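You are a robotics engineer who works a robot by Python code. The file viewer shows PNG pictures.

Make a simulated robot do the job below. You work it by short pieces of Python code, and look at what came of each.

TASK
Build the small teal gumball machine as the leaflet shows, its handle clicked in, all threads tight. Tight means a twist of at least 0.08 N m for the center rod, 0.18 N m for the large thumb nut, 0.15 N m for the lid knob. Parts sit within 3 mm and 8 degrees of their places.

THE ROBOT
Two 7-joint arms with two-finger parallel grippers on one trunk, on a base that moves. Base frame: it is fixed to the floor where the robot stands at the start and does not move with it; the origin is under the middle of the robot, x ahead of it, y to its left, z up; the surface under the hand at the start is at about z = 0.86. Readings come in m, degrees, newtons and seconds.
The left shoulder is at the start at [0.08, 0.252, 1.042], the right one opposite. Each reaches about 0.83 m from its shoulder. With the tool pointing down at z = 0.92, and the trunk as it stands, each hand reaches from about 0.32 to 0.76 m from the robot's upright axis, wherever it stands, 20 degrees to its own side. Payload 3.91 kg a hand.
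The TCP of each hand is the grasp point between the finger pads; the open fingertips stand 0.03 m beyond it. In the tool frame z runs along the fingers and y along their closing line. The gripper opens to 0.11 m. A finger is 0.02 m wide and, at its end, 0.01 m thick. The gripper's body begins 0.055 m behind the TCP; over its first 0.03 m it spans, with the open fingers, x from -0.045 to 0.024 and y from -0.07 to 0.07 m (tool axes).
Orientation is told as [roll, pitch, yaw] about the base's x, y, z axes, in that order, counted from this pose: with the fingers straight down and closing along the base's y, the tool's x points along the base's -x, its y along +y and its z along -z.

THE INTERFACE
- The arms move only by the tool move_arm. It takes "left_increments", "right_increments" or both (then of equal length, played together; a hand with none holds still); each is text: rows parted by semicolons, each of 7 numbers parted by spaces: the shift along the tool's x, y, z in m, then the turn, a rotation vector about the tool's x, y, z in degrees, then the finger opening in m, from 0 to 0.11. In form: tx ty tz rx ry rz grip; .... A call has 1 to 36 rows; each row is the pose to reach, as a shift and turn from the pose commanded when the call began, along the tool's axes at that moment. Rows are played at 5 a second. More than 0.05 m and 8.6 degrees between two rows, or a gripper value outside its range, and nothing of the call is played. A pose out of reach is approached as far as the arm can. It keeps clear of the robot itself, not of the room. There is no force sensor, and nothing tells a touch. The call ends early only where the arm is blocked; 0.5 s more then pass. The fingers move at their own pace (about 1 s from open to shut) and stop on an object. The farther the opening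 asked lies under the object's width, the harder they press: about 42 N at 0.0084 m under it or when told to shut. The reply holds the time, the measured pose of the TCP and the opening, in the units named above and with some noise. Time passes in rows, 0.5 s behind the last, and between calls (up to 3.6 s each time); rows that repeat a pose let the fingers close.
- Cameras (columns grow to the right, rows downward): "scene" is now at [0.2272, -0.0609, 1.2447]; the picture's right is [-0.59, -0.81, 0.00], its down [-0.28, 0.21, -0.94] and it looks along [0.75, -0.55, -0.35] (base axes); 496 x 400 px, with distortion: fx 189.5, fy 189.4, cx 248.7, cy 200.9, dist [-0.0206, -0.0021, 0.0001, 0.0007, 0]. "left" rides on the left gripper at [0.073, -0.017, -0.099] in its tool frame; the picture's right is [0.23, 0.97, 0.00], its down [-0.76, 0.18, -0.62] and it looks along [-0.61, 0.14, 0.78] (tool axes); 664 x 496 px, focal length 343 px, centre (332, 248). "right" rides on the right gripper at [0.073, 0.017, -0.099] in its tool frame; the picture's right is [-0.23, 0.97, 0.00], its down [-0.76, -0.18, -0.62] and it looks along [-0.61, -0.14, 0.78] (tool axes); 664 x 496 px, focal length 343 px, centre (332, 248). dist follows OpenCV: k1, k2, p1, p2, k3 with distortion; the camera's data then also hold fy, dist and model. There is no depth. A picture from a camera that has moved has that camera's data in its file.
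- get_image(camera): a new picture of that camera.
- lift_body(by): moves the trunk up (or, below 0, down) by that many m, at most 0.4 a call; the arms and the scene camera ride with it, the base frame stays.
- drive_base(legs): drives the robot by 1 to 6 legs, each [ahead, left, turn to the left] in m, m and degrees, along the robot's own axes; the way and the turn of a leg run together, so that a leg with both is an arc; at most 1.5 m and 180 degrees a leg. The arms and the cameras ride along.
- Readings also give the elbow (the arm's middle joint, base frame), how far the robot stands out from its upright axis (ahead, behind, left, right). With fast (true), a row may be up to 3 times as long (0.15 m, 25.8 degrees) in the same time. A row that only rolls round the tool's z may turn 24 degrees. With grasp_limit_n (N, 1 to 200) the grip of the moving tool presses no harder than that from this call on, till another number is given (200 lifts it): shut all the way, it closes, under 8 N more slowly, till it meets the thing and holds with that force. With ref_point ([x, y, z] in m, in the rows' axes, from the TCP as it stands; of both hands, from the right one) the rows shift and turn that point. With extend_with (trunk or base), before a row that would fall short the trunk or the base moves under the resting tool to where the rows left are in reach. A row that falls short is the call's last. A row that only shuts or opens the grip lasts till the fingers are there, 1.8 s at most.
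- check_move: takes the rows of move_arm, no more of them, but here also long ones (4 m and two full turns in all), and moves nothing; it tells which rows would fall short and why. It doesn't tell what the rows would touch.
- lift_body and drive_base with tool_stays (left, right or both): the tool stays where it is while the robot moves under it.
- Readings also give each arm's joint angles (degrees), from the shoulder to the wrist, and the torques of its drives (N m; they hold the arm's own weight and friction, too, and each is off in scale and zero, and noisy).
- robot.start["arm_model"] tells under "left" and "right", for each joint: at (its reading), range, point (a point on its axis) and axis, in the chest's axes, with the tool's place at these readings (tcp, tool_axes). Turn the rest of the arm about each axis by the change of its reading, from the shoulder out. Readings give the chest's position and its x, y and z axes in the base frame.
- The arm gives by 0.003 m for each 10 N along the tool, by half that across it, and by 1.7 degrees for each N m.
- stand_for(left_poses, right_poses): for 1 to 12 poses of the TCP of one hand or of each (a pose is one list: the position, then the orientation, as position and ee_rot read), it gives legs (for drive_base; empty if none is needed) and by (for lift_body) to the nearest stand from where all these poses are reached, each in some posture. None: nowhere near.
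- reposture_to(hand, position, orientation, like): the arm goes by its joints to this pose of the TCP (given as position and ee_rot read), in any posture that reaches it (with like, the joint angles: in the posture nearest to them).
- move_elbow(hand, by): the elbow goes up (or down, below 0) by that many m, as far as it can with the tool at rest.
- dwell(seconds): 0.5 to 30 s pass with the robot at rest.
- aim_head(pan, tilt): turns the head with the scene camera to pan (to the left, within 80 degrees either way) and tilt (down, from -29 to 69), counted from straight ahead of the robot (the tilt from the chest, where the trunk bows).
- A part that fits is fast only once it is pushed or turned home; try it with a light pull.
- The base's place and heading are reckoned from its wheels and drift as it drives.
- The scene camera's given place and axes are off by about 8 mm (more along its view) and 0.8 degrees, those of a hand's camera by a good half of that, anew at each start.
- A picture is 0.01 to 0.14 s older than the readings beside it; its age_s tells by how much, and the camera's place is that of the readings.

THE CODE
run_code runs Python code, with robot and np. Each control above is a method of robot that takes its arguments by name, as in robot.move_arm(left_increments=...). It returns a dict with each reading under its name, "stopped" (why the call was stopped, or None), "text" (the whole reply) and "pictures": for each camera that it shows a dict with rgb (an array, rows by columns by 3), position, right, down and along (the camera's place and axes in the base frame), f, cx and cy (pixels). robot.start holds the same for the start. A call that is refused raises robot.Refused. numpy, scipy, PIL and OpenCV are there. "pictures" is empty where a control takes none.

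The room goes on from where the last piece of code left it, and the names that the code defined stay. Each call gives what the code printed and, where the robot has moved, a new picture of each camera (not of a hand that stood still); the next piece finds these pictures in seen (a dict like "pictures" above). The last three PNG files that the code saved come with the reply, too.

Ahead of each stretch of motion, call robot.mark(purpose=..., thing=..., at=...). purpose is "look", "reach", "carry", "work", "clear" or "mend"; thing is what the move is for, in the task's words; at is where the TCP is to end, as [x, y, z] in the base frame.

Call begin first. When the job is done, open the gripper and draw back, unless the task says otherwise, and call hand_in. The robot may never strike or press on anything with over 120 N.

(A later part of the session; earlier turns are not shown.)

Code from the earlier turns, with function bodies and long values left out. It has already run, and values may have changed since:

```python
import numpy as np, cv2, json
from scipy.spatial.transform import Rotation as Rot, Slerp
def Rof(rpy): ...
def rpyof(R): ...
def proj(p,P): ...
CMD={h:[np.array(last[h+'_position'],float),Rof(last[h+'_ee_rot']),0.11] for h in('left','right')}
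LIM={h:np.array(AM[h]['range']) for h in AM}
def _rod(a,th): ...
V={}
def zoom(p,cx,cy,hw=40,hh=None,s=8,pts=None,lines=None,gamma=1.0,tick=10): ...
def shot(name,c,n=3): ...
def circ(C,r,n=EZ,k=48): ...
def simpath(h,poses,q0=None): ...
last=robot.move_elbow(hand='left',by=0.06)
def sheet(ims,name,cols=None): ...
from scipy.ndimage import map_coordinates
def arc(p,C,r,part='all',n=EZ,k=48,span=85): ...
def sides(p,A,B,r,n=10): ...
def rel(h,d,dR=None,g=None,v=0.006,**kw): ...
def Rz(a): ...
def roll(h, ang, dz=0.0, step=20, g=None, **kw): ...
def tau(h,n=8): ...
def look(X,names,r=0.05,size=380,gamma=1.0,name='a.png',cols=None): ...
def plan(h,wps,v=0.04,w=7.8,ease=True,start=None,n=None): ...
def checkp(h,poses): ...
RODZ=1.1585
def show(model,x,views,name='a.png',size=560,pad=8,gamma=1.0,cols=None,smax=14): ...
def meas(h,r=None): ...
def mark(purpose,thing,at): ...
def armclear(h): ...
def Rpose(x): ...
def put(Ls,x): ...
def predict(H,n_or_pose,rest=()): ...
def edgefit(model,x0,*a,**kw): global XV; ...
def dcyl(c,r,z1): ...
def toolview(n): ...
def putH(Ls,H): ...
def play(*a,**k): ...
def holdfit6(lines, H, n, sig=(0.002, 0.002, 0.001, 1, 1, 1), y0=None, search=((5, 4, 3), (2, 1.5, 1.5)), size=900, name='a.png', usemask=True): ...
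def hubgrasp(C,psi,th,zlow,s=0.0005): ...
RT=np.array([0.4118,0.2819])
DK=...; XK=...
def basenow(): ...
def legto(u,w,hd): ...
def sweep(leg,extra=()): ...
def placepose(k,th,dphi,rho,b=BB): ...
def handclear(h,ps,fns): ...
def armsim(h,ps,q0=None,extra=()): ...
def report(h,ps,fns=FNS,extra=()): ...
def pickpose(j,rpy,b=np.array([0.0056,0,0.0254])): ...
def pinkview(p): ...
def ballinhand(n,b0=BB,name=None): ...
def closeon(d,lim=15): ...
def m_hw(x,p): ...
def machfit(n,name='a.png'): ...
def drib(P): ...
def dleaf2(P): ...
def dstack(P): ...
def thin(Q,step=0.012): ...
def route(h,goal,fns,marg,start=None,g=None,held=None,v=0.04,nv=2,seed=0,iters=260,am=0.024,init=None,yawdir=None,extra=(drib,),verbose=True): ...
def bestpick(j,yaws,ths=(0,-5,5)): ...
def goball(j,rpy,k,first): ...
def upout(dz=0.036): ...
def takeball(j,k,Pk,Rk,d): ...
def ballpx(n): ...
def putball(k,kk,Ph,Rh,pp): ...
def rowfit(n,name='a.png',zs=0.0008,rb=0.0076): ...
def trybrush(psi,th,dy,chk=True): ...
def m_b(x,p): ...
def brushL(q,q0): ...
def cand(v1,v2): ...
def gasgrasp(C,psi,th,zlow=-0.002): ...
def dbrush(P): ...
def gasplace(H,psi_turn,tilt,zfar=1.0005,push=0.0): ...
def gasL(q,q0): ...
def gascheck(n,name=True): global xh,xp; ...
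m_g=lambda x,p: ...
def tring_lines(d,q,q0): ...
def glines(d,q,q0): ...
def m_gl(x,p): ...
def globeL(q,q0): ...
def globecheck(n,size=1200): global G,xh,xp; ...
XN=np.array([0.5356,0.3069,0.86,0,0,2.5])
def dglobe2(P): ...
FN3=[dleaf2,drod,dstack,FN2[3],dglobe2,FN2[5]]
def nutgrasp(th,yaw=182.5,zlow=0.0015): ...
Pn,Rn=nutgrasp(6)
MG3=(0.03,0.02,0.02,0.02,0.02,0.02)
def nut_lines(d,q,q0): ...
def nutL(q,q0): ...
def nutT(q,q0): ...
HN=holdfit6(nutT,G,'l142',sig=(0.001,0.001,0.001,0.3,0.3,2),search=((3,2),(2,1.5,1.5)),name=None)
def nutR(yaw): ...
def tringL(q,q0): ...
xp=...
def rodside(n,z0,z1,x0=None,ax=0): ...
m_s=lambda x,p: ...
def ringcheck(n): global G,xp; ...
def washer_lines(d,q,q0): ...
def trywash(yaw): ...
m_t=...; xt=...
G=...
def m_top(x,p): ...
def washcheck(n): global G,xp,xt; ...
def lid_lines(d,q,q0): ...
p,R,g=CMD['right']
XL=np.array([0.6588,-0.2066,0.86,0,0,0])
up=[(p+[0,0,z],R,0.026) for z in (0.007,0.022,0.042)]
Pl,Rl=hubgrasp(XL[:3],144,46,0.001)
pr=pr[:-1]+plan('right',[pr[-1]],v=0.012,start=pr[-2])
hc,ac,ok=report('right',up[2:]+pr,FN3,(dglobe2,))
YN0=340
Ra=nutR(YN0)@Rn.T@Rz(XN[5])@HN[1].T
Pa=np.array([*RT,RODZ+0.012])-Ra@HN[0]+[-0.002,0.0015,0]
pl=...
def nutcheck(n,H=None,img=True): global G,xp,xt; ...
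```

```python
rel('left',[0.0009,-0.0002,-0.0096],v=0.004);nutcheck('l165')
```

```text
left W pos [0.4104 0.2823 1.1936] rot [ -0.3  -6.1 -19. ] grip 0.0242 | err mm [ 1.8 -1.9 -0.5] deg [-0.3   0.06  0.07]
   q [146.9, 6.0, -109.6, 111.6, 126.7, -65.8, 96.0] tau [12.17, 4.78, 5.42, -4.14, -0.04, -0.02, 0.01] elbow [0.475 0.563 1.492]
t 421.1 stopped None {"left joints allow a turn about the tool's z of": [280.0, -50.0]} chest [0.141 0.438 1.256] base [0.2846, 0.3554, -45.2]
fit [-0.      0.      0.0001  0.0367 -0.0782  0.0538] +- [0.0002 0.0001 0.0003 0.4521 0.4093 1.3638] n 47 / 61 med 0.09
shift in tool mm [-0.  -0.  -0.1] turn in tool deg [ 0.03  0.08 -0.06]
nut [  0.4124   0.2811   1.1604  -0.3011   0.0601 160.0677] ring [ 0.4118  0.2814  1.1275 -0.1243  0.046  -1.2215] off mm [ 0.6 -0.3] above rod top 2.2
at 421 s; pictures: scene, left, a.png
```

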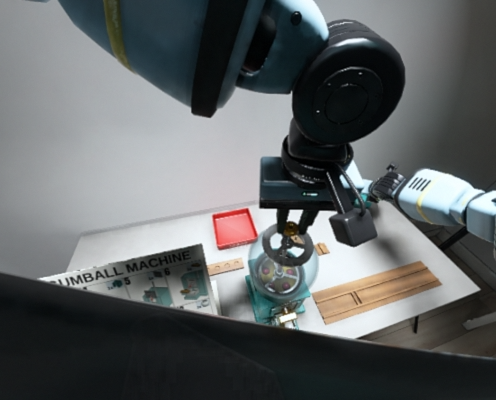

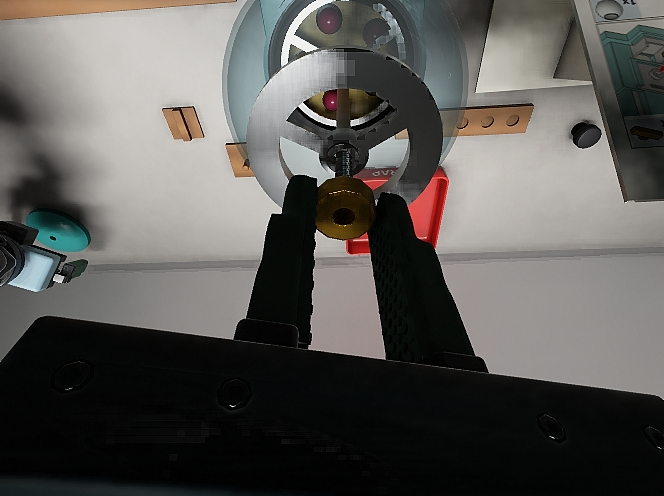

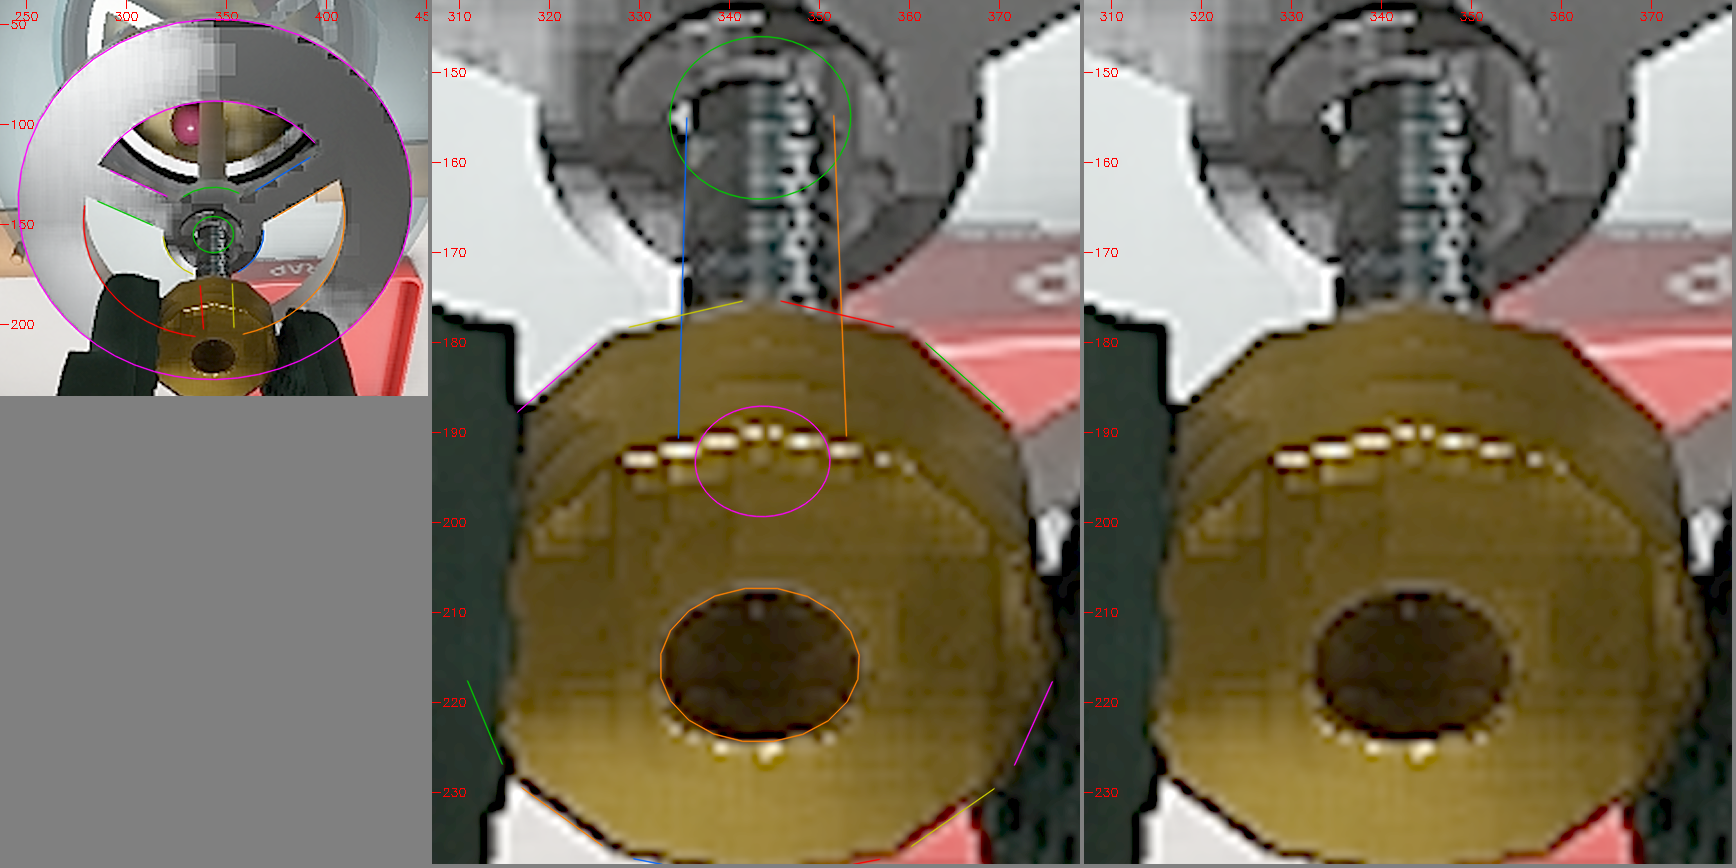

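```python
rel('left',[-0.0005,0.0003,-0.005],v=0.0015);nutcheck('l166',img=False)
```

```text
left W pos [0.4104 0.2841 1.189 ] rot [ -0.3  -6.1 -19. ] grip 0.0242 | err mm [ 2.3 -0.4 -0.1] deg [-0.3   0.06  0.07]
   q [146.5, 5.9, -110.0, 112.1, 126.1, -65.1, 96.4] tau [11.95, 5.74, 5.09, -4.59, -0.19, -0.15, -0.01] elbow [0.48  0.561 1.491]
t 422.4 stopped None {"left joints allow a turn about the tool's z of": [280.0, -50.0]} chest [0.141 0.438 1.256] base [0.2846, 0.3554, -45.2]
fit [-0.      0.      0.      0.0639 -0.0997 -0.2143] +- [0.0002 0.0001 0.0003 0.4488 0.4074 1.3628] n 47 / 61 med 0.1
shift in tool mm [-0. -0. -0.] turn in tool deg [0.08 0.1  0.21]
nut [  0.4125   0.283    1.1558  -0.3011   0.0601 160.0677] ring [ 0.4122  0.2825  1.1281 -0.0805 -0.0303 -1.2623] off mm [0.3 0.4] above rod top -3.0
at 422 s; pictures: scene, left
```

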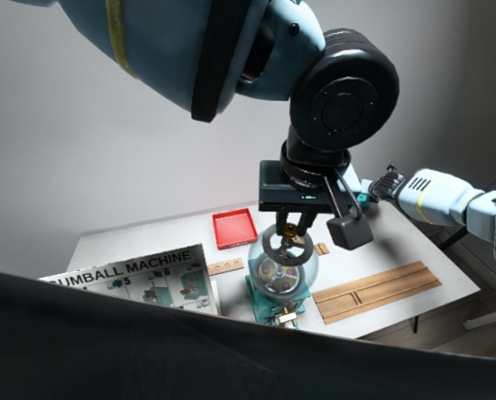

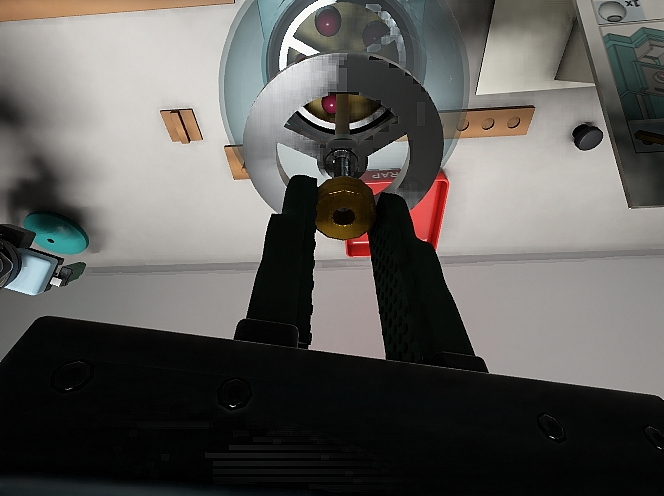

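```python
rel('left',[-0.0001,-0.0002,-0.003],v=0.001);nutcheck('l167',img=False)
```

```text
left W pos [0.4112 0.2843 1.1873] rot [ -0.3  -6.1 -19. ] grip 0.0242 | err mm [3.2 0.  1.2] deg [-0.3   0.06  0.07]
   q [146.4, 5.7, -110.1, 112.2, 125.9, -64.9, 96.6] tau [12.23, 4.95, 5.47, -4.35, -0.1, -0.08, 0.03] elbow [0.477 0.56  1.49 ]
t 423.5 stopped None {"left joints allow a turn about the tool's z of": [280.0, -50.0]} chest [0.141 0.438 1.256] base [0.2846, 0.3554, -45.2]
fit [-0.     -0.      0.      0.0804 -0.0919  0.0351] +- [0.0002 0.0001 0.0003 0.4515 0.4106 1.3537] n 46 / 61 med 0.13
shift in tool mm [-0.  0. -0.] turn in tool deg [ 0.07  0.09 -0.04]
nut [  0.4133   0.2831   1.1541  -0.3011   0.0601 160.0677] ring [ 0.4131  0.2828  1.1284 -0.1342 -0.1311 -1.3643] off mm [0.2 0.3] above rod top -5.0
at 424 s; pictures: scene
```

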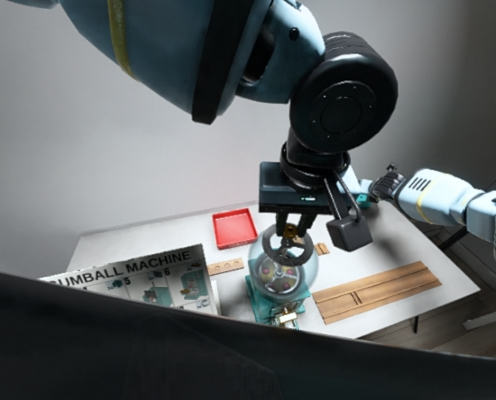

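```python
rel('left',[0,-0.0001,-0.0025],v=0.001);nutcheck('l168',img=False)
```

```text
left W pos [0.4101 0.2842 1.1836] rot [ -0.3  -6.1 -19. ] grip 0.0242 | err mm [2.1 0.  0. ] deg [-0.3   0.06  0.07]
   q [146.2, 5.6, -110.3, 112.4, 125.6, -64.5, 96.9] tau [11.91, 4.65, 5.62, -3.96, -0.15, 0.0, 0.05] elbow [0.478 0.56  1.489]
t 424.5 stopped None {"left joints allow a turn about the tool's z of": [280.0, -50.0]} chest [0.141 0.438 1.256] base [0.2846, 0.3554, -45.2]
fit [-0.      0.      0.      0.0996 -0.1032 -0.0547] +- [0.0002 0.0001 0.0003 0.4541 0.4129 1.345 ] n 46 / 61 med 0.14
shift in tool mm [-0. -0. -0.] turn in tool deg [0.1  0.1  0.04]
nut [  0.4121   0.283    1.1504  -0.3011   0.0601 160.0677] ring [ 0.4119  0.2827  1.1278 -0.1521  0.251  -1.331 ] off mm [0.2 0.3] above rod top -8.1
at 425 s; pictures: scene, left
```

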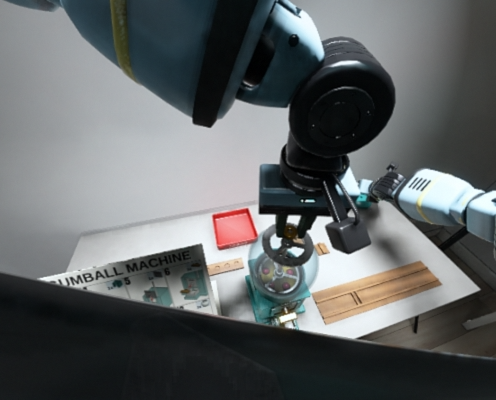

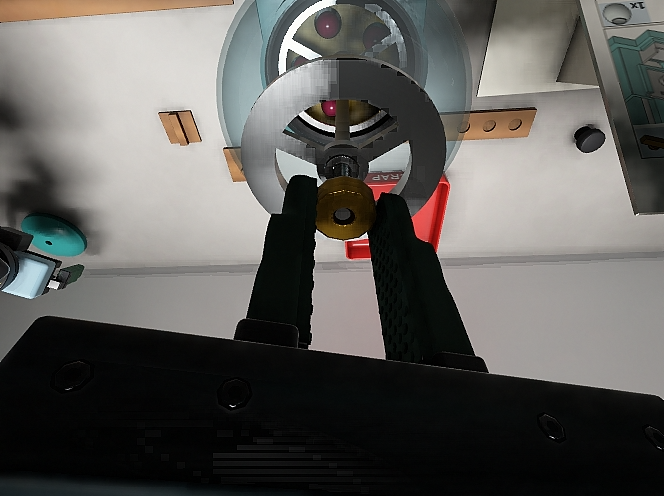

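```python
def nutz(n,H=None):
    global xp,xt
    H=HN if H is None else H
    shot(n,'left',4);xp=predict(H,n);xt=np.array([xp[0],xp[1],1.1278,0,0,-1.3])
    for s in((5,4,3),(2,1.5,1.5)):xt=edgefit(m_t,xt,[n],[0.002,0.002,0.002,0.1,0.1,1],search=s,verbose=False)
    z=(xp[2]-xt[2])*1e3;print(n,'cmd z',CMD['left'][0][2].round(4),'nut over ring',round(z,2),'off',((xp[:2]-xt[:2])*1e3).round(1),'ring yaw',xt[5].round(1),'tau',last['left_joint torques']);return z
z0=22.6;c0=CMD['left'][0][2]
for i in range(4):
    rel('left',[0,0,-0.0045],v=0.0016,quiet=True);z=nutz('l169%d'%i);lag=z-(z0+(CMD['left'][0][2]-c0)*1e3);print('lag mm',round(lag,1))
    if lag>1.3:break
```

```text
l1690 cmd z 1.1791 nut over ring 18.25 off [0.  0.5] ring yaw -1.3 tau [11.94, 4.68, 5.37, -4.37, -0.18, 0.01, 0.03]
lag mm 0.1
l1691 cmd z 1.1746 nut over ring 13.97 off [-0.2 -0.6] ring yaw -1.3 tau [12.16, 5.61, 5.32, -3.96, -0.16, 0.1, 0.09]
lag mm 0.4
l1692 cmd z 1.1701 nut over ring 8.95 off [-0.  -0.3] ring yaw -1.3 tau [12.28, 4.69, 5.3, -4.22, -0.25, 0.06, 0.03]
lag mm -0.2
l1693 cmd z 1.1656 nut over ring 7.97 off [-0.2 -0.1] ring yaw -1.5 tau [9.85, 2.78, 3.43, -2.24, -0.11, 0.32, 0.08]
lag mm 3.4
at 429 s; pictures: scene, left
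```

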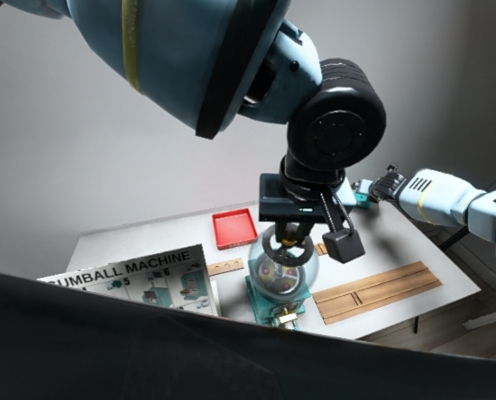

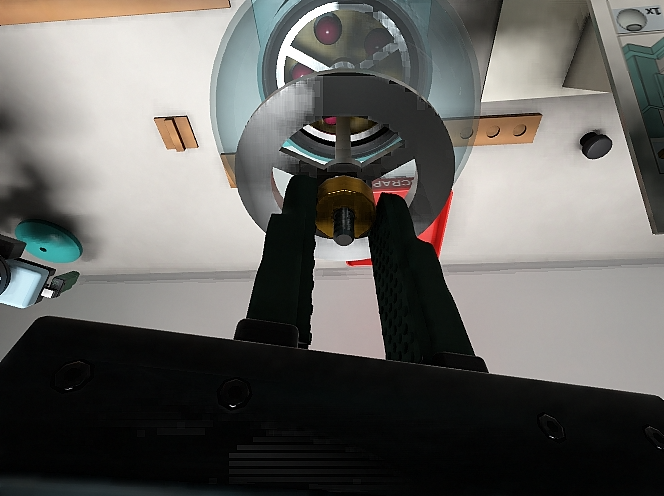

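```python
p,R,g=CMD['left'];Pc=p+R@HN[0]+[0,0,0.0034];YS=400.0
Rv=Rof((0,0,YS));Pv=Pc+[0,0,0.0322]
pl=[(p+[0,0,0.003],R,0.034)]+plan('left',[(Pv,Rv,0.034)],start=(p+[0,0,0.003],R,0.034),w=8.4)
report('left',pl,[dleaf2,dglobe2],(drib,dglobe2));print(len(pl))
mark('work','brass thumb nut',Pv);play(left=[(p+[0,0,0.002],R,0.0)]+pl)
def nutfree(n,yaw,zrel,img=True):
    """nut and ring as seen with the fingers open"""
    global xt,xn
    shot(n,'left',4);P,R=V[n]['tool'];xt=np.array([P[0],P[1],1.1278,0,0,-1.3])
    for s in((5,4,3),(2,1.5,1.5)):xt=edgefit(m_t,xt,[n],[0.002,0.002,0.002,0.1,0.1,1],search=s,verbose=False)
    x0=np.r_[xt[:2],xt[2]+zrel,0,0,yaw];q0=Rpose(x0).T@(V[n]['position']-x0[:3]);m=lambda x,p:put(nutL(None,q0),x);xn=x0.copy()
    for s in((3,2),(2,1.5,1.5)):xn=edgefit(m,xn,[n],[0.0004,0.0004,0.001,0.05,0.05,4],search=s,verbose=False)
    e=xn[:2]-(P+R@[0,0,0.026])[:2];print(n,'nut over ring',round((xn[2]-xt[2])*1e3,2),'yaw',xn[5].round(1),'nut-ring',((xn[:2]-xt[:2])*1e3).round(1),'nut-tool mm',(e*1e3).round(1),'tool over nut',round((P[2]-xn[2])*1e3,1),'ring yaw',xt[5].round(1))
    if img:show(m,xn,[n],size=600,gamma=0.6,pad=15)
    return e
e=nutfree('l170a',160,0.008)
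```

```text
left hand min [0.12  0.013] at [3 4] | arm 0.089 at 9 err 0.0 margin [17. 24. 26. 30. 23. 53. 30.] q [ 153.    1. -121.  110.  141.  -56.  142.]
left 10 rows: every row is in reach
10
left W pos [0.4127 0.2833 1.167 ] rot [-0.2  0.1 40.1] grip 0.0341 | err mm [ 2.6  0.1 -1. ] deg [-0.22 -0.05  0.09]
   q [150.0, 2.2, -118.7, 110.1, 137.7, -58.0, 145.0] tau [12.32, 5.87, 4.82, -4.46, 0.16, -0.1, 0.02] elbow [0.457 0.548 1.5  ]
t 431.4 stopped None {"left joints allow a turn about the tool's z of": [340.0, -30.0]} chest [0.142 0.439 1.256] base [0.2846, 0.3554, -45.2]
l170a nut over ring 8.16 yaw 159.9 nut-ring [-0.  -1.1] nut-tool mm [-0.5 -1.1] tool over nut 31.2 ring yaw -1.4
at 431 s; pictures: scene, left, a.png
```

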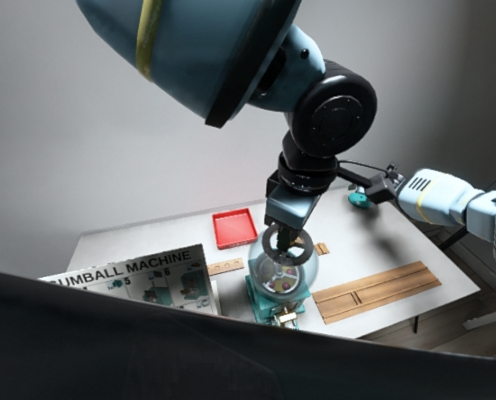

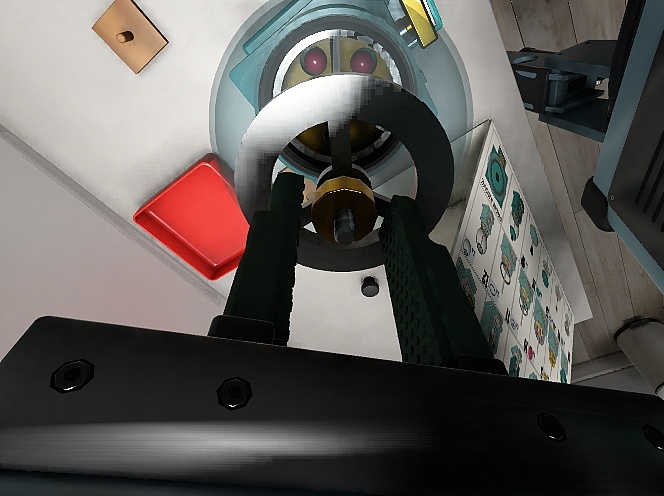

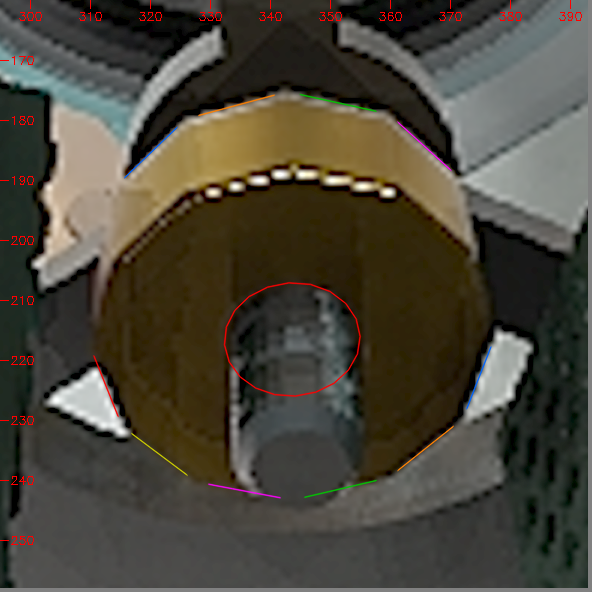

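```python
p,R,g=CMD['left'];p2=p+[-0.0004,-0.0009,0.0003]
play(left=[(p2,R,0.03),(p2,R,0.0)],quiet=True,grasp_limit_n=20);print(last['left_grip_width'])
def strokeL(ang,dz,pre=0.0,step=23):
    p,R,g=CMD['left'];n=int(np.ceil(ang/step))
    play(left=[(p+[0,0,pre*min(1,k/2)+dz*k/n],R@_rod([0,0,1],np.radians(ang*k/n)),g) for k in range(1,n+1)],quiet=True)
    print('stopped',last['stopped'],'grip',last['left_grip_width'],'j7',last['left_joint angles'][6],'tau',last['left_joint torques'])
strokeL(300,-0.00104,-0.0008)
def backL(ang,g=0.033,dz=0,step=23.5):
    p,R,_=CMD['left'];n=int(np.ceil(ang/step));p=p+[0,0,dz]
    play(left=[(p,R,g)]+[(p,R@_rod([0,0,1],np.radians(-ang*k/n)),g) for k in range(1,n+1)],quiet=True)
e=nutfree('l171a',160,0.007,img=False)
backL(300,dz=0.0006);e=nutfree('l171b',160,0.007)
```

```text
0.0244
stopped None grip 0.0244 j7 -132.7 tau [14.07, 0.78, 7.18, -0.6, 0.33, 0.09, 0.02]
l171a nut over ring 7.15 yaw 160.0 nut-ring [ 0.9 -0.9] nut-tool mm [0.3 0.2] tool over nut 31.3 ring yaw -1.2
l171b nut over ring 7.1 yaw 159.9 nut-ring [ 0. -1.] nut-tool mm [ 1.1 -0.3] tool over nut 31.5 ring yaw -1.4
at 439 s; pictures: scene, a.png
```

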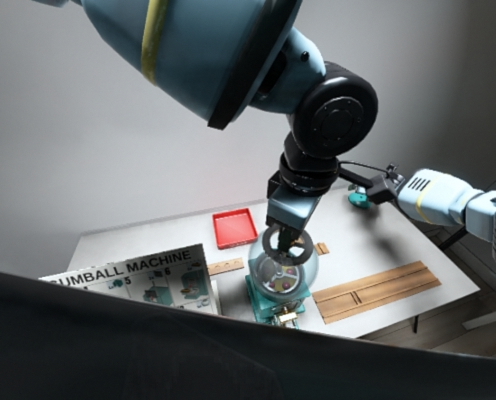

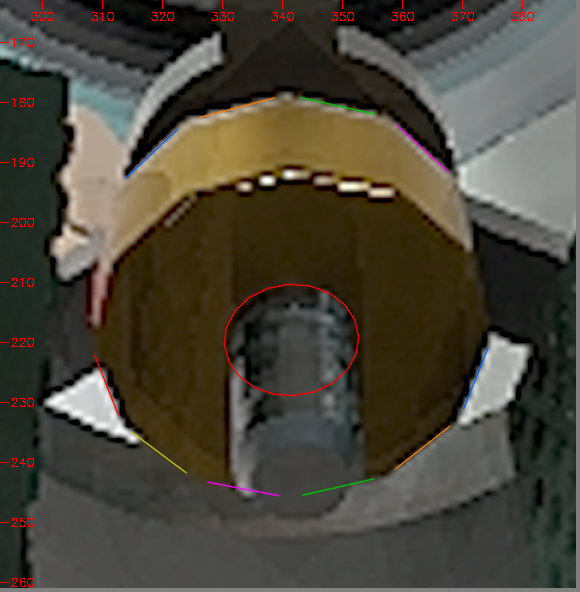

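```python
zr=0.0071
for i in range(3):
    p,R,g=CMD['left'];p2=p+np.r_[0.6*e,0]
    play(left=[(p2,R,0.0)],quiet=True)
    strokeL(300,-0.00104,-0.0006);zr-=0.00104
    if last['stopped'] or abs(last['left_joint torques'][6])>0.14:break
    backL(300,dz=0.0006);e=nutfree('l172%d'%i,160,zr,img=i==2)
    if np.linalg.norm(e)>0.003:break
```

```text
stopped None grip 0.0244 j7 -133.1 tau [15.73, 1.47, 8.57, -1.62, -0.31, 0.46, -0.04]
l1720 nut over ring 5.95 yaw 159.6 nut-ring [ 0. -1.] nut-tool mm [-0.2  0.7] tool over nut 31.3 ring yaw -1.4
stopped None grip 0.0244 j7 -132.9 tau [15.02, 1.91, 8.4, -1.25, -0.19, -0.05, -0.03]
l1721 nut over ring 4.81 yaw 160.4 nut-ring [-0.  -0.9] nut-tool mm [-0.9 -0.3] tool over nut 31.0 ring yaw -1.5
stopped None grip 0.0246 j7 -132.7 tau [15.03, 0.83, 8.87, -2.14, -0.47, 0.19, -0.01]
l1722 nut over ring 3.89 yaw 161.0 nut-ring [ 0. -1.] nut-tool mm [-0.4 -0.1] tool over nut 31.8 ring yaw -1.1
at 463 s; pictures: scene, a.png
```

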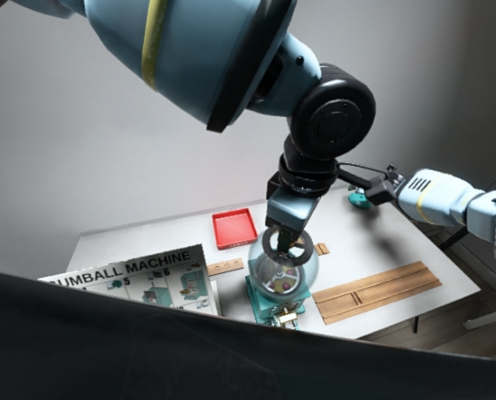

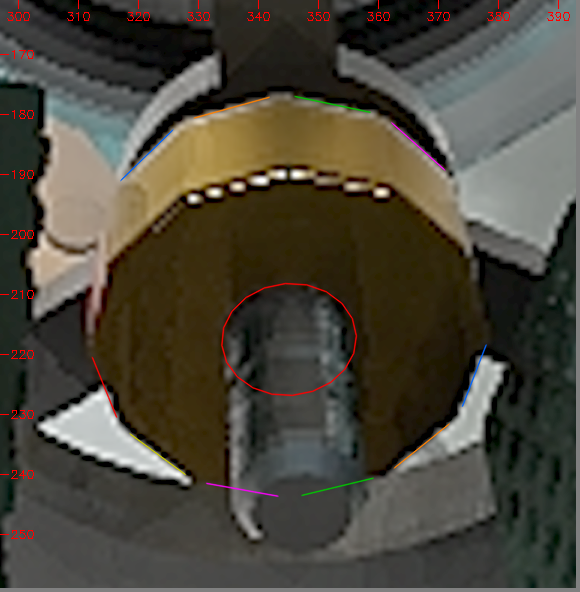

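```python
p,R,g=CMD['left'];p2=p+np.r_[0.6*e,0]
play(left=[(p2,R,0.0)],quiet=True);print(last['left_joint torques'][6],last['left_grip_width'])
def twist():return Rot.from_matrix(meas('left')[1].T@CMD['left'][1]).as_rotvec(degrees=True)[2].round(2)
for i in range(2):
    strokeL(150,-0.00052,-0.0005*(i==0));print('twist lag',twist())
    if abs(last['left_joint torques'][6])>0.12:break
nutfree('l173a',160,0.0029,img=False)
if abs(last['left_joint torques'][6])<=0.12:
    backL(300,dz=0.0005);e=nutfree('l173b',160,0.0029)
```

```text
-0.01 0.0245
stopped None grip 0.0245 j7 12.7 tau [14.84, 2.4, 9.07, -3.27, -0.23, 0.41, -0.01]
twist lag -0.01
stopped None grip 0.025 j7 -132.4 tau [14.11, 0.97, 8.03, -0.74, -0.16, 0.53, -0.16]
twist lag 0.19
l173a nut over ring 2.57 yaw 157.9 nut-ring [ 0.2 -0.5] nut-tool mm [-0.5 -0. ] tool over nut 32.5 ring yaw -1.4
at 468 s; pictures: scene, left
```

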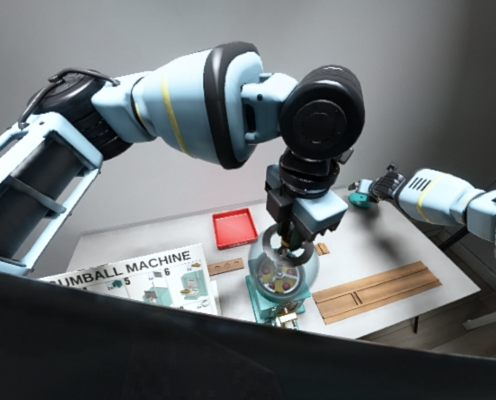

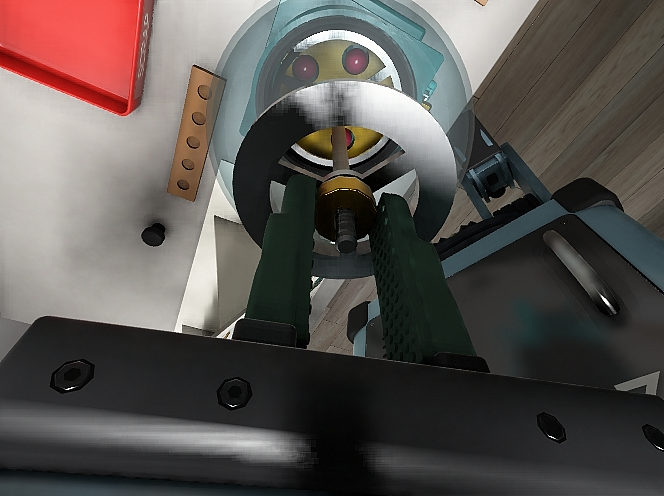

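```python
for y0 in (160,168,175):nutfree('l173a',y0,0.0028,img=False)
sheet([zoom(V[n],345,208,42,42,9,gamma=0.55) for n in('l171a','l173a')],'a.png')
tau('left',4)
```

```text
l173a nut over ring 2.79 yaw 158.8 nut-ring [ 0.2 -0.6] nut-tool mm [-0.5 -0.1] tool over nut 32.3 ring yaw -1.4
l173a nut over ring 2.77 yaw 167.4 nut-ring [ 1.  -0.9] nut-tool mm [ 0.2 -0.5] tool over nut 32.3 ring yaw -1.4
l173a nut over ring 2.62 yaw 171.2 nut-ring [ 0.9 -0.9] nut-tool mm [ 0.2 -0.5] tool over nut 32.4 ring yaw -1.4
left tau mean [14.415  0.785  7.75  -1.052 -0.165  0.518 -0.107] se [0.093 0.073 0.085 0.096 0.008 0.004 0.015] j7 [-0.16 -0.09 -0.09 -0.09]
at 469 s; pictures: scene, a.png
```

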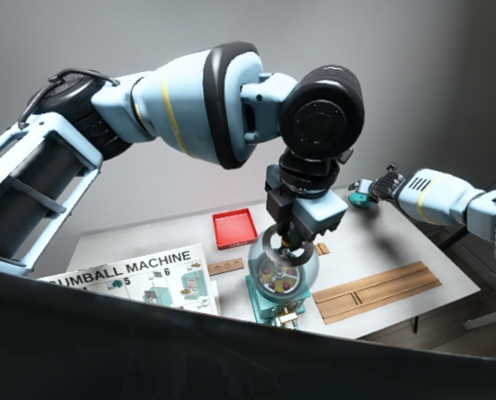

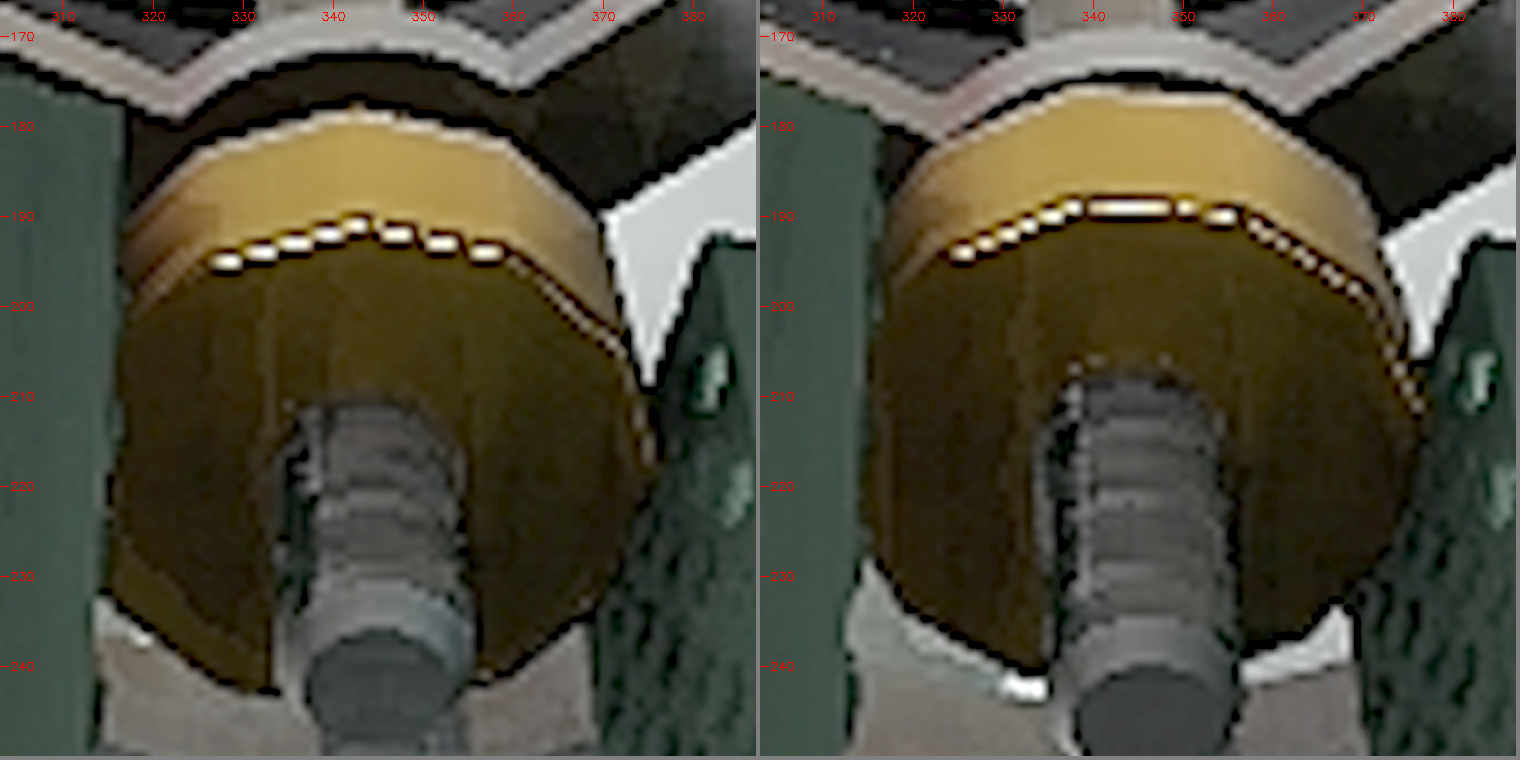

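```python
backL(101,dz=0.0004);e=nutfree('l174',171,0.0028,img=False);print('open torque',last['left_joint torques'][6])
p,R,g=CMD['left'];dy=((xn[5]-rpyof(R)[2])+15)%30-15;print('yaw to flats',dy)
p2=p+np.r_[0.7*e,0];R2=Rz(dy if abs(dy)>1.5 else 0)@R
play(left=[(p2,R2,0.0)],quiet=True,grasp_limit_n=60);print('closed',last['left_joint torques'][6],last['left_grip_width'])
def nutyaw(n,lo,hi,zrel=0.0028):
    """best yaw of the nut by edge strength"""
    shot(n,'left',4);p=V[n];P,R=p['tool'];xt=np.array([P[0],P[1],1.1278,0,0,-1.3])
    for s in((5,4,3),(2,1.5,1.5)):xt=edgefit(m_t,xt,[n],[0.002,0.002,0.002,0.1,0.1,2],search=s,verbose=False)
    from scipy.ndimage import gaussian_gradient_magnitude as ggm
    E=ggm(p['rgb'].astype(float).mean(2),0.7);best=[];az=np.degrees(np.arctan2(*(p['position']-P)[1::-1]))
    for y in np.arange(lo,hi,1.0):
        a=np.radians(np.arange(az-62,az+62,3.0));rr=0.0124/np.cos((a-np.radians(y)+np.pi/12)%(np.pi/6)-np.pi/12);sc=[]
        for dx in np.arange(-0.0018,0.0019,0.0003):
            for dy in np.arange(-0.0018,0.0019,0.0003):
                Q=np.c_[xt[0]+dx+rr*np.cos(a),xt[1]-0.0007+dy+rr*np.sin(a),np.full(len(a),xt[2]+zrel+0.003)];U=proj(p,np.vstack([Q,Q+[0,0,0.0088]]));sc.append(np.sqrt(map_coordinates(E,U[:,::-1].T,order=1)).mean())
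        best.append((max(sc),y))
    s,y=max(best);print(n,'tool yaw',round(rpyof(R)[2]%360,1),'nut yaw',y,'ring yaw',xt[5].round(1),'j7 torque',last['left_joint torques'][6],'grip',last['left_grip_width']);return y
y0=xn[5]
for i in range(3):
    roll('left',12,-0.00004,step=6,quiet=True);y=nutyaw('l175%d'%i,y0-20,y0+8);y0=y
    if last['left_joint torques'][6]<-0.27:break
sheet([zoom(V[n],345,208,42,42,6,gamma=0.55) for n in ['l174']+['l175%d'%k for k in range(i+1)]],'a.png',4)
```

```text
l174 nut over ring 3.11 yaw 169.2 nut-ring [1.4 0.3] nut-tool mm [1.2 1.5] tool over nut 31.7 ring yaw -1.5
open torque 0.0
yaw to flats -1.8028282090032803
closed -0.1 0.0243
l1750 tool yaw 188.1 nut yaw 163.19717179099672 ring yaw -1.4 j7 torque -0.42 grip 0.0242
at 472 s; pictures: scene, left, a.png
```

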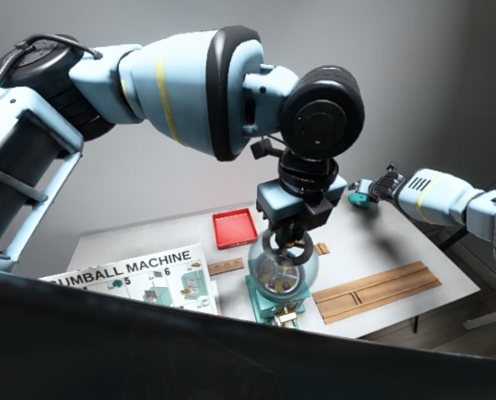

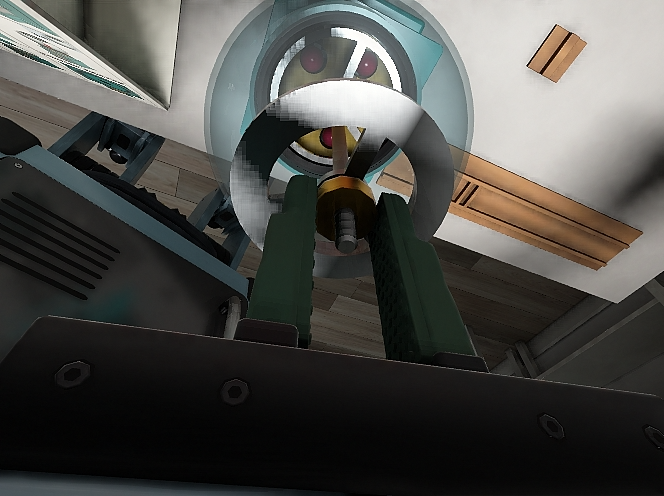

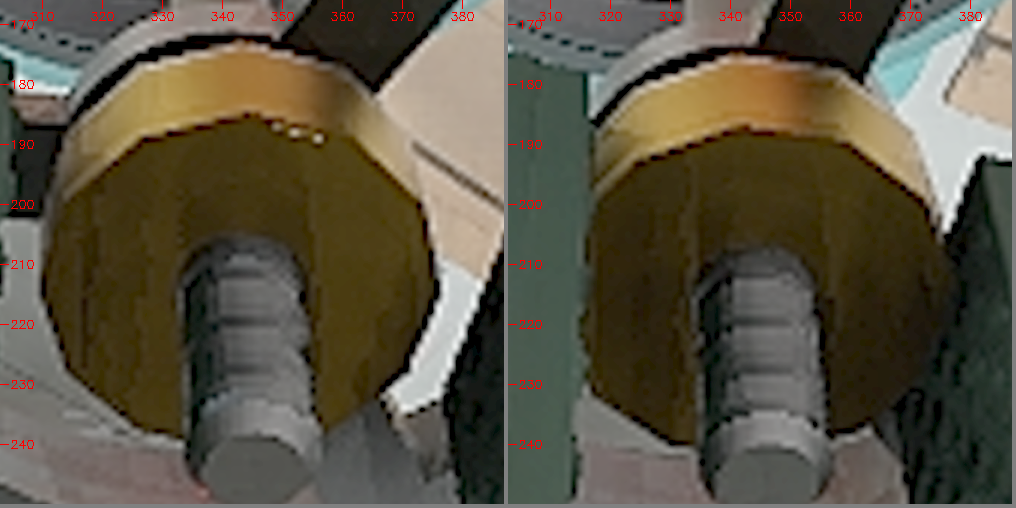

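```python
print(XK,DK)
look(np.array([0.5515,0.5662,0.875]),['l133','l135','l108','l109b','l102','l136','l137','l110'],r=0.022,size=440,name='a.png',cols=4)
p,R,g=CMD['left'];st=(p+[0,0,0.0005],R,0.034);up=[(p+[0,0,z],R,0.034) for z in (0.007,0.022,0.042)]
def dlid(P):return dcyl(RT,0.047,1.15)(P)+np.maximum(1.12-P[:,2],0)
for yaw in (270,240):
    Rk=Rof((0,0,yaw));Pk=np.array([XK[0],XK[1],0.86+0.010+0.03])
    wp=route('left',(Pk+[0,0,0.035],Rk),FN3,MG3,start=up[-1],g=0.042,iters=500,nv=2,am=0.03,extra=(drib,dglobe2))
    pl=plan('left',wp,v=0.04,start=up[-1]);report('left',up[2:]+pl+[(Pk,Rk,0.042)],FN3,(drib,dglobe2));print(yaw,len(pl))
    if yaw==270:wp270=wp
```

```text
[ 0.5515  0.5662  0.86    0.0001 -0.0001  0.    ] [0.0135 0.024  0.0158 0.0088]
vias [[0.488, 0.359, 1.152, -0.252, -5.944, -147.534], [0.544, 0.446, 1.058, -11.637, -7.078, -121.464]] cost 0.474
left hand min [0.023 0.008 0.107 0.106 0.024 0.201] at [ 7  1  5 10  3  6] | arm 0.033 at 14 err 0.0 margin [ 50.  33.  31.  14.  52.  23. 123.] q [  93.   63. -116.  127.   67.  -67.    4.]
left 15 rows: every row is in reach
270 13
vias [[0.449, 0.315, 1.183, 1.689, -4.006, -164.877], [0.548, 0.441, 1.056, -4.74, -13.535, -139.019]] cost 0.453
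left hand min [0.023 0.009 0.094 0.102 0.023 0.194] at [ 6  1  5 10  3  4] | arm 0.032 at 13 err 0.0 margin [ 50.  33.  35.  14.  52.  23. 123.] q [  90.   64. -112.  127.   67.  -69.  -27.]
left 14 rows: every row is in reach
240 12
at 472 s; pictures: scene, a.png
```

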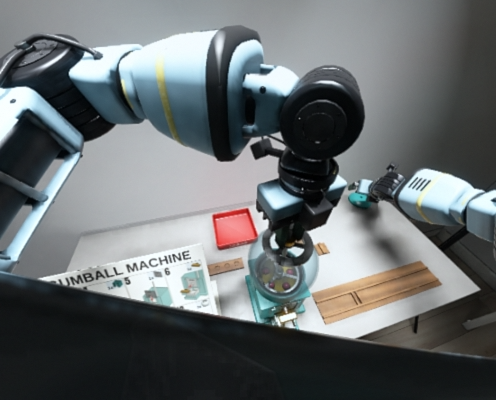

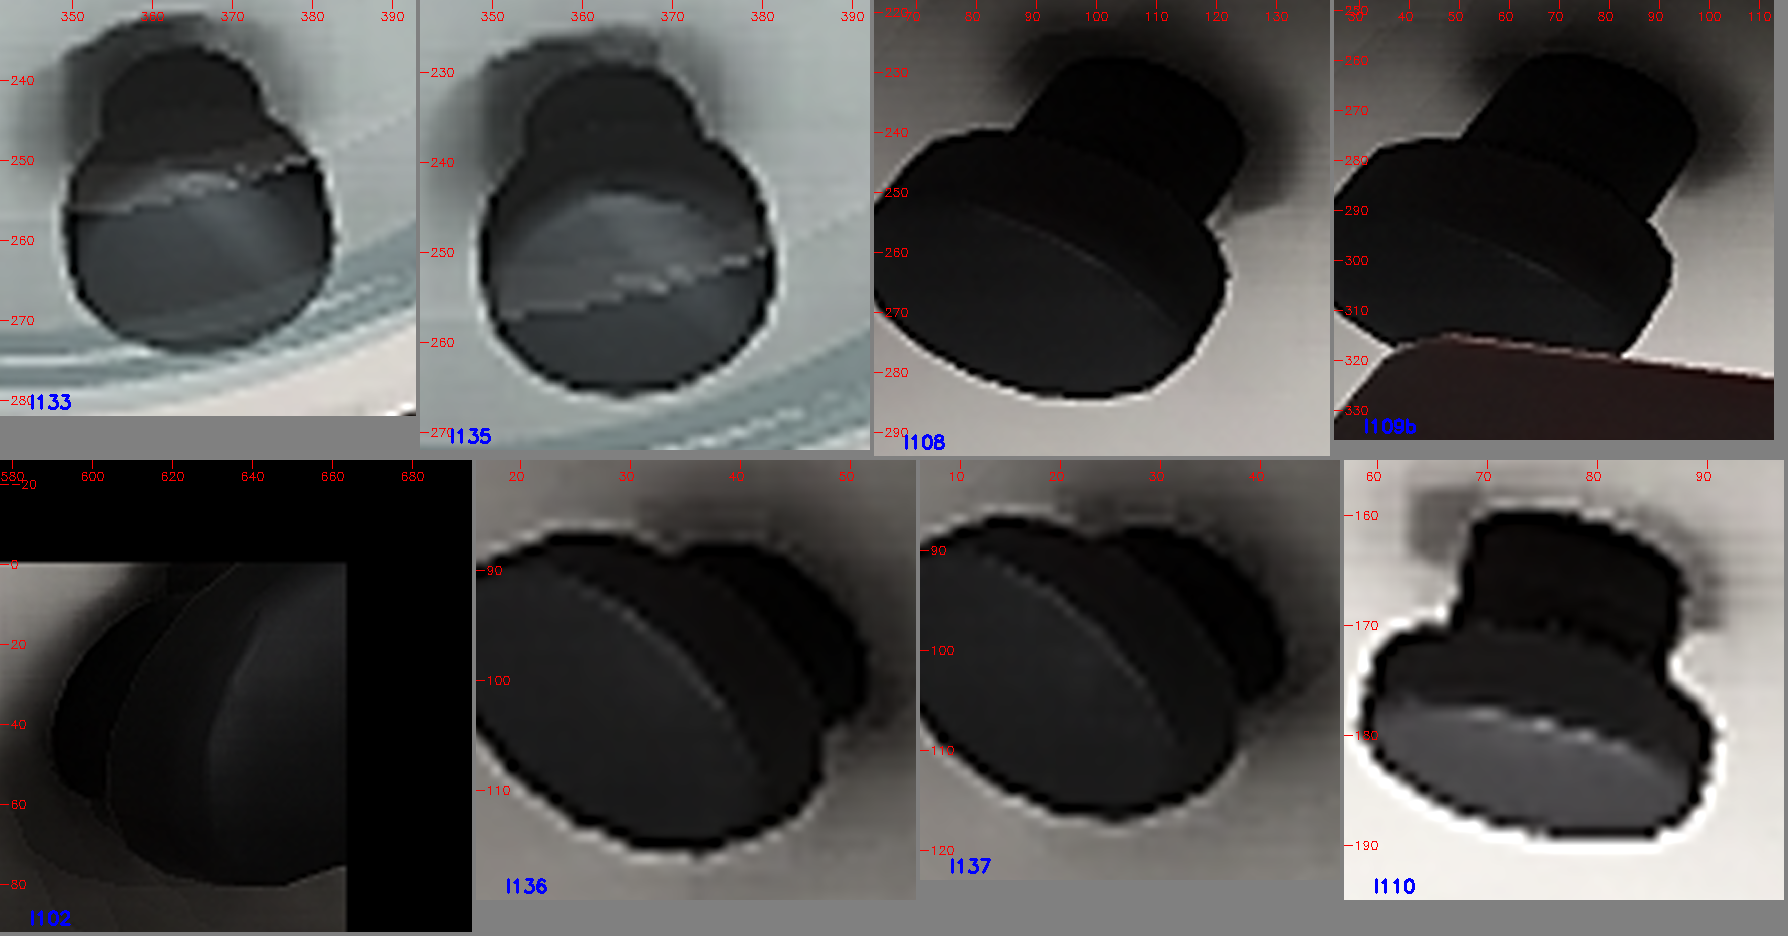

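```python
Rk=Rof((0,0,270));Pk=np.array([XK[0],XK[1],0.86+0.010+0.03]);up=[(p+[0,0,z],R,0.034) for z in (0.007,0.022,0.045)]
pl=plan('left',[(p+[0.03,0.02,0.052],Rof((0,0,195)),0.036),((0.535,0.38,1.16),Rof((0,-3,218)),0.04),((0.565,0.48,1.06),Rof((0,-3,245)),0.042),(Pk+[0.002,-0.008,0.07],Rk,0.042),(Pk+[0,0,0.035],Rk,0.042,0.02)],v=0.04,start=up[-1],ease=False);pl=pl[:-1]+plan('left',[pl[-1]],v=0.012,start=pl[-2])
hc,ac,ok=report('left',up[2:]+pl+[(Pk,Rk,0.042)],FN3,(drib,dglobe2))
def knobL(q,q0,d=None):
    rh,zt,z1,rs=DK if d is None else d;P={'position':q}
    return [arc(P,[0,0,zt],rh,'far',span=85,k=36),arc(P,[0,0,z1],rh,'near',span=75,k=36)]
if ok and hc[[0,2,3,4]].min()>0.02 and hc[1]>0.009 and ac>0.025:
    mark('clear','brass thumb nut',up[-1][0]);play(left=[st],quiet=True);play(left=up,quiet=True);shot('l176','left',3)
    mark('reach','black knob',Pk);play(left=pl);armclear('left');shot('l177','left',4)
    nutfree_=V['l176'];u,v=proj(nutfree_,[*RT,1.14])[0];sheet([zoom(nutfree_,u,v,110,100,4,gamma=0.6)],'b.png')
    Hs=(Rk.T@(XK[:3]-CMD['left'][0]),Rk.T);G=holdfit6(knobL,Hs,'l177',sig=(0.003,0.003,0.001,0.01,0.01,0.01),search=((9,6,4),(3,2),(2,1.5,1.5)),name=None)
    t=toolview('l177');u,v=proj(t,G[0]+G[1]@[0,0,0.015])[0];q=G[1].T@(t['position']-G[0]);sheet([zoom(V['l177'],u,v,50,50,8,gamma=0.5,lines=[proj(t,l) for l in putH(knobL(q,None)+[circ([0,0,0],DK[3])],G)])],'a.png')
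    d=Rk@(G[0]-Hs[0]);print('in command terms',d*1e3)
```

```text
left hand min [0.032 0.021 0.146 0.127 0.048 0.23 ] at [ 7  0  5 15  2  0] | arm 0.033 at 15 err 0.0 margin [ 49.  33.  32.  12.  51.  22. 123.] q [  92.   64. -115.  127.   67.  -67.    4.]
left 16 rows: every row is in reach
left W pos [0.5514 0.5646 0.934 ] rot [  0.   -0.3 -90. ] grip 0.0421 | err mm [-0.1 -1.6 -1. ] deg [-0.3   0.   -0.01]
   q [96.8, 65.9, -113.1, 130.3, 71.7, -71.1, 2.7] tau [11.07, 0.52, 6.59, 2.39, 0.02, -0.1, 0.01] elbow [0.533 0.849 1.232]
t 477.4 stopped None {"left joints allow a turn about the tool's z of": [180.0, -170.0]} chest [0.143 0.438 1.254] base [0.2846, 0.3554, -45.2]
left arm: leaf 0.035 rod 0.265
fit [ 0.0009  0.0028  0.002  -0.0001 -0.      0.    ] +- [0.0001 0.0003 0.0005 0.01   0.01   0.01  ] n 26 / 32 med 0.2
shift in tool mm [ 2.8  0.9 -2. ] turn in tool deg [-0. -0. -0.]
in command terms [0.9466 2.7597 1.9599]
at 477 s; pictures: scene, left, b.png, a.png
```

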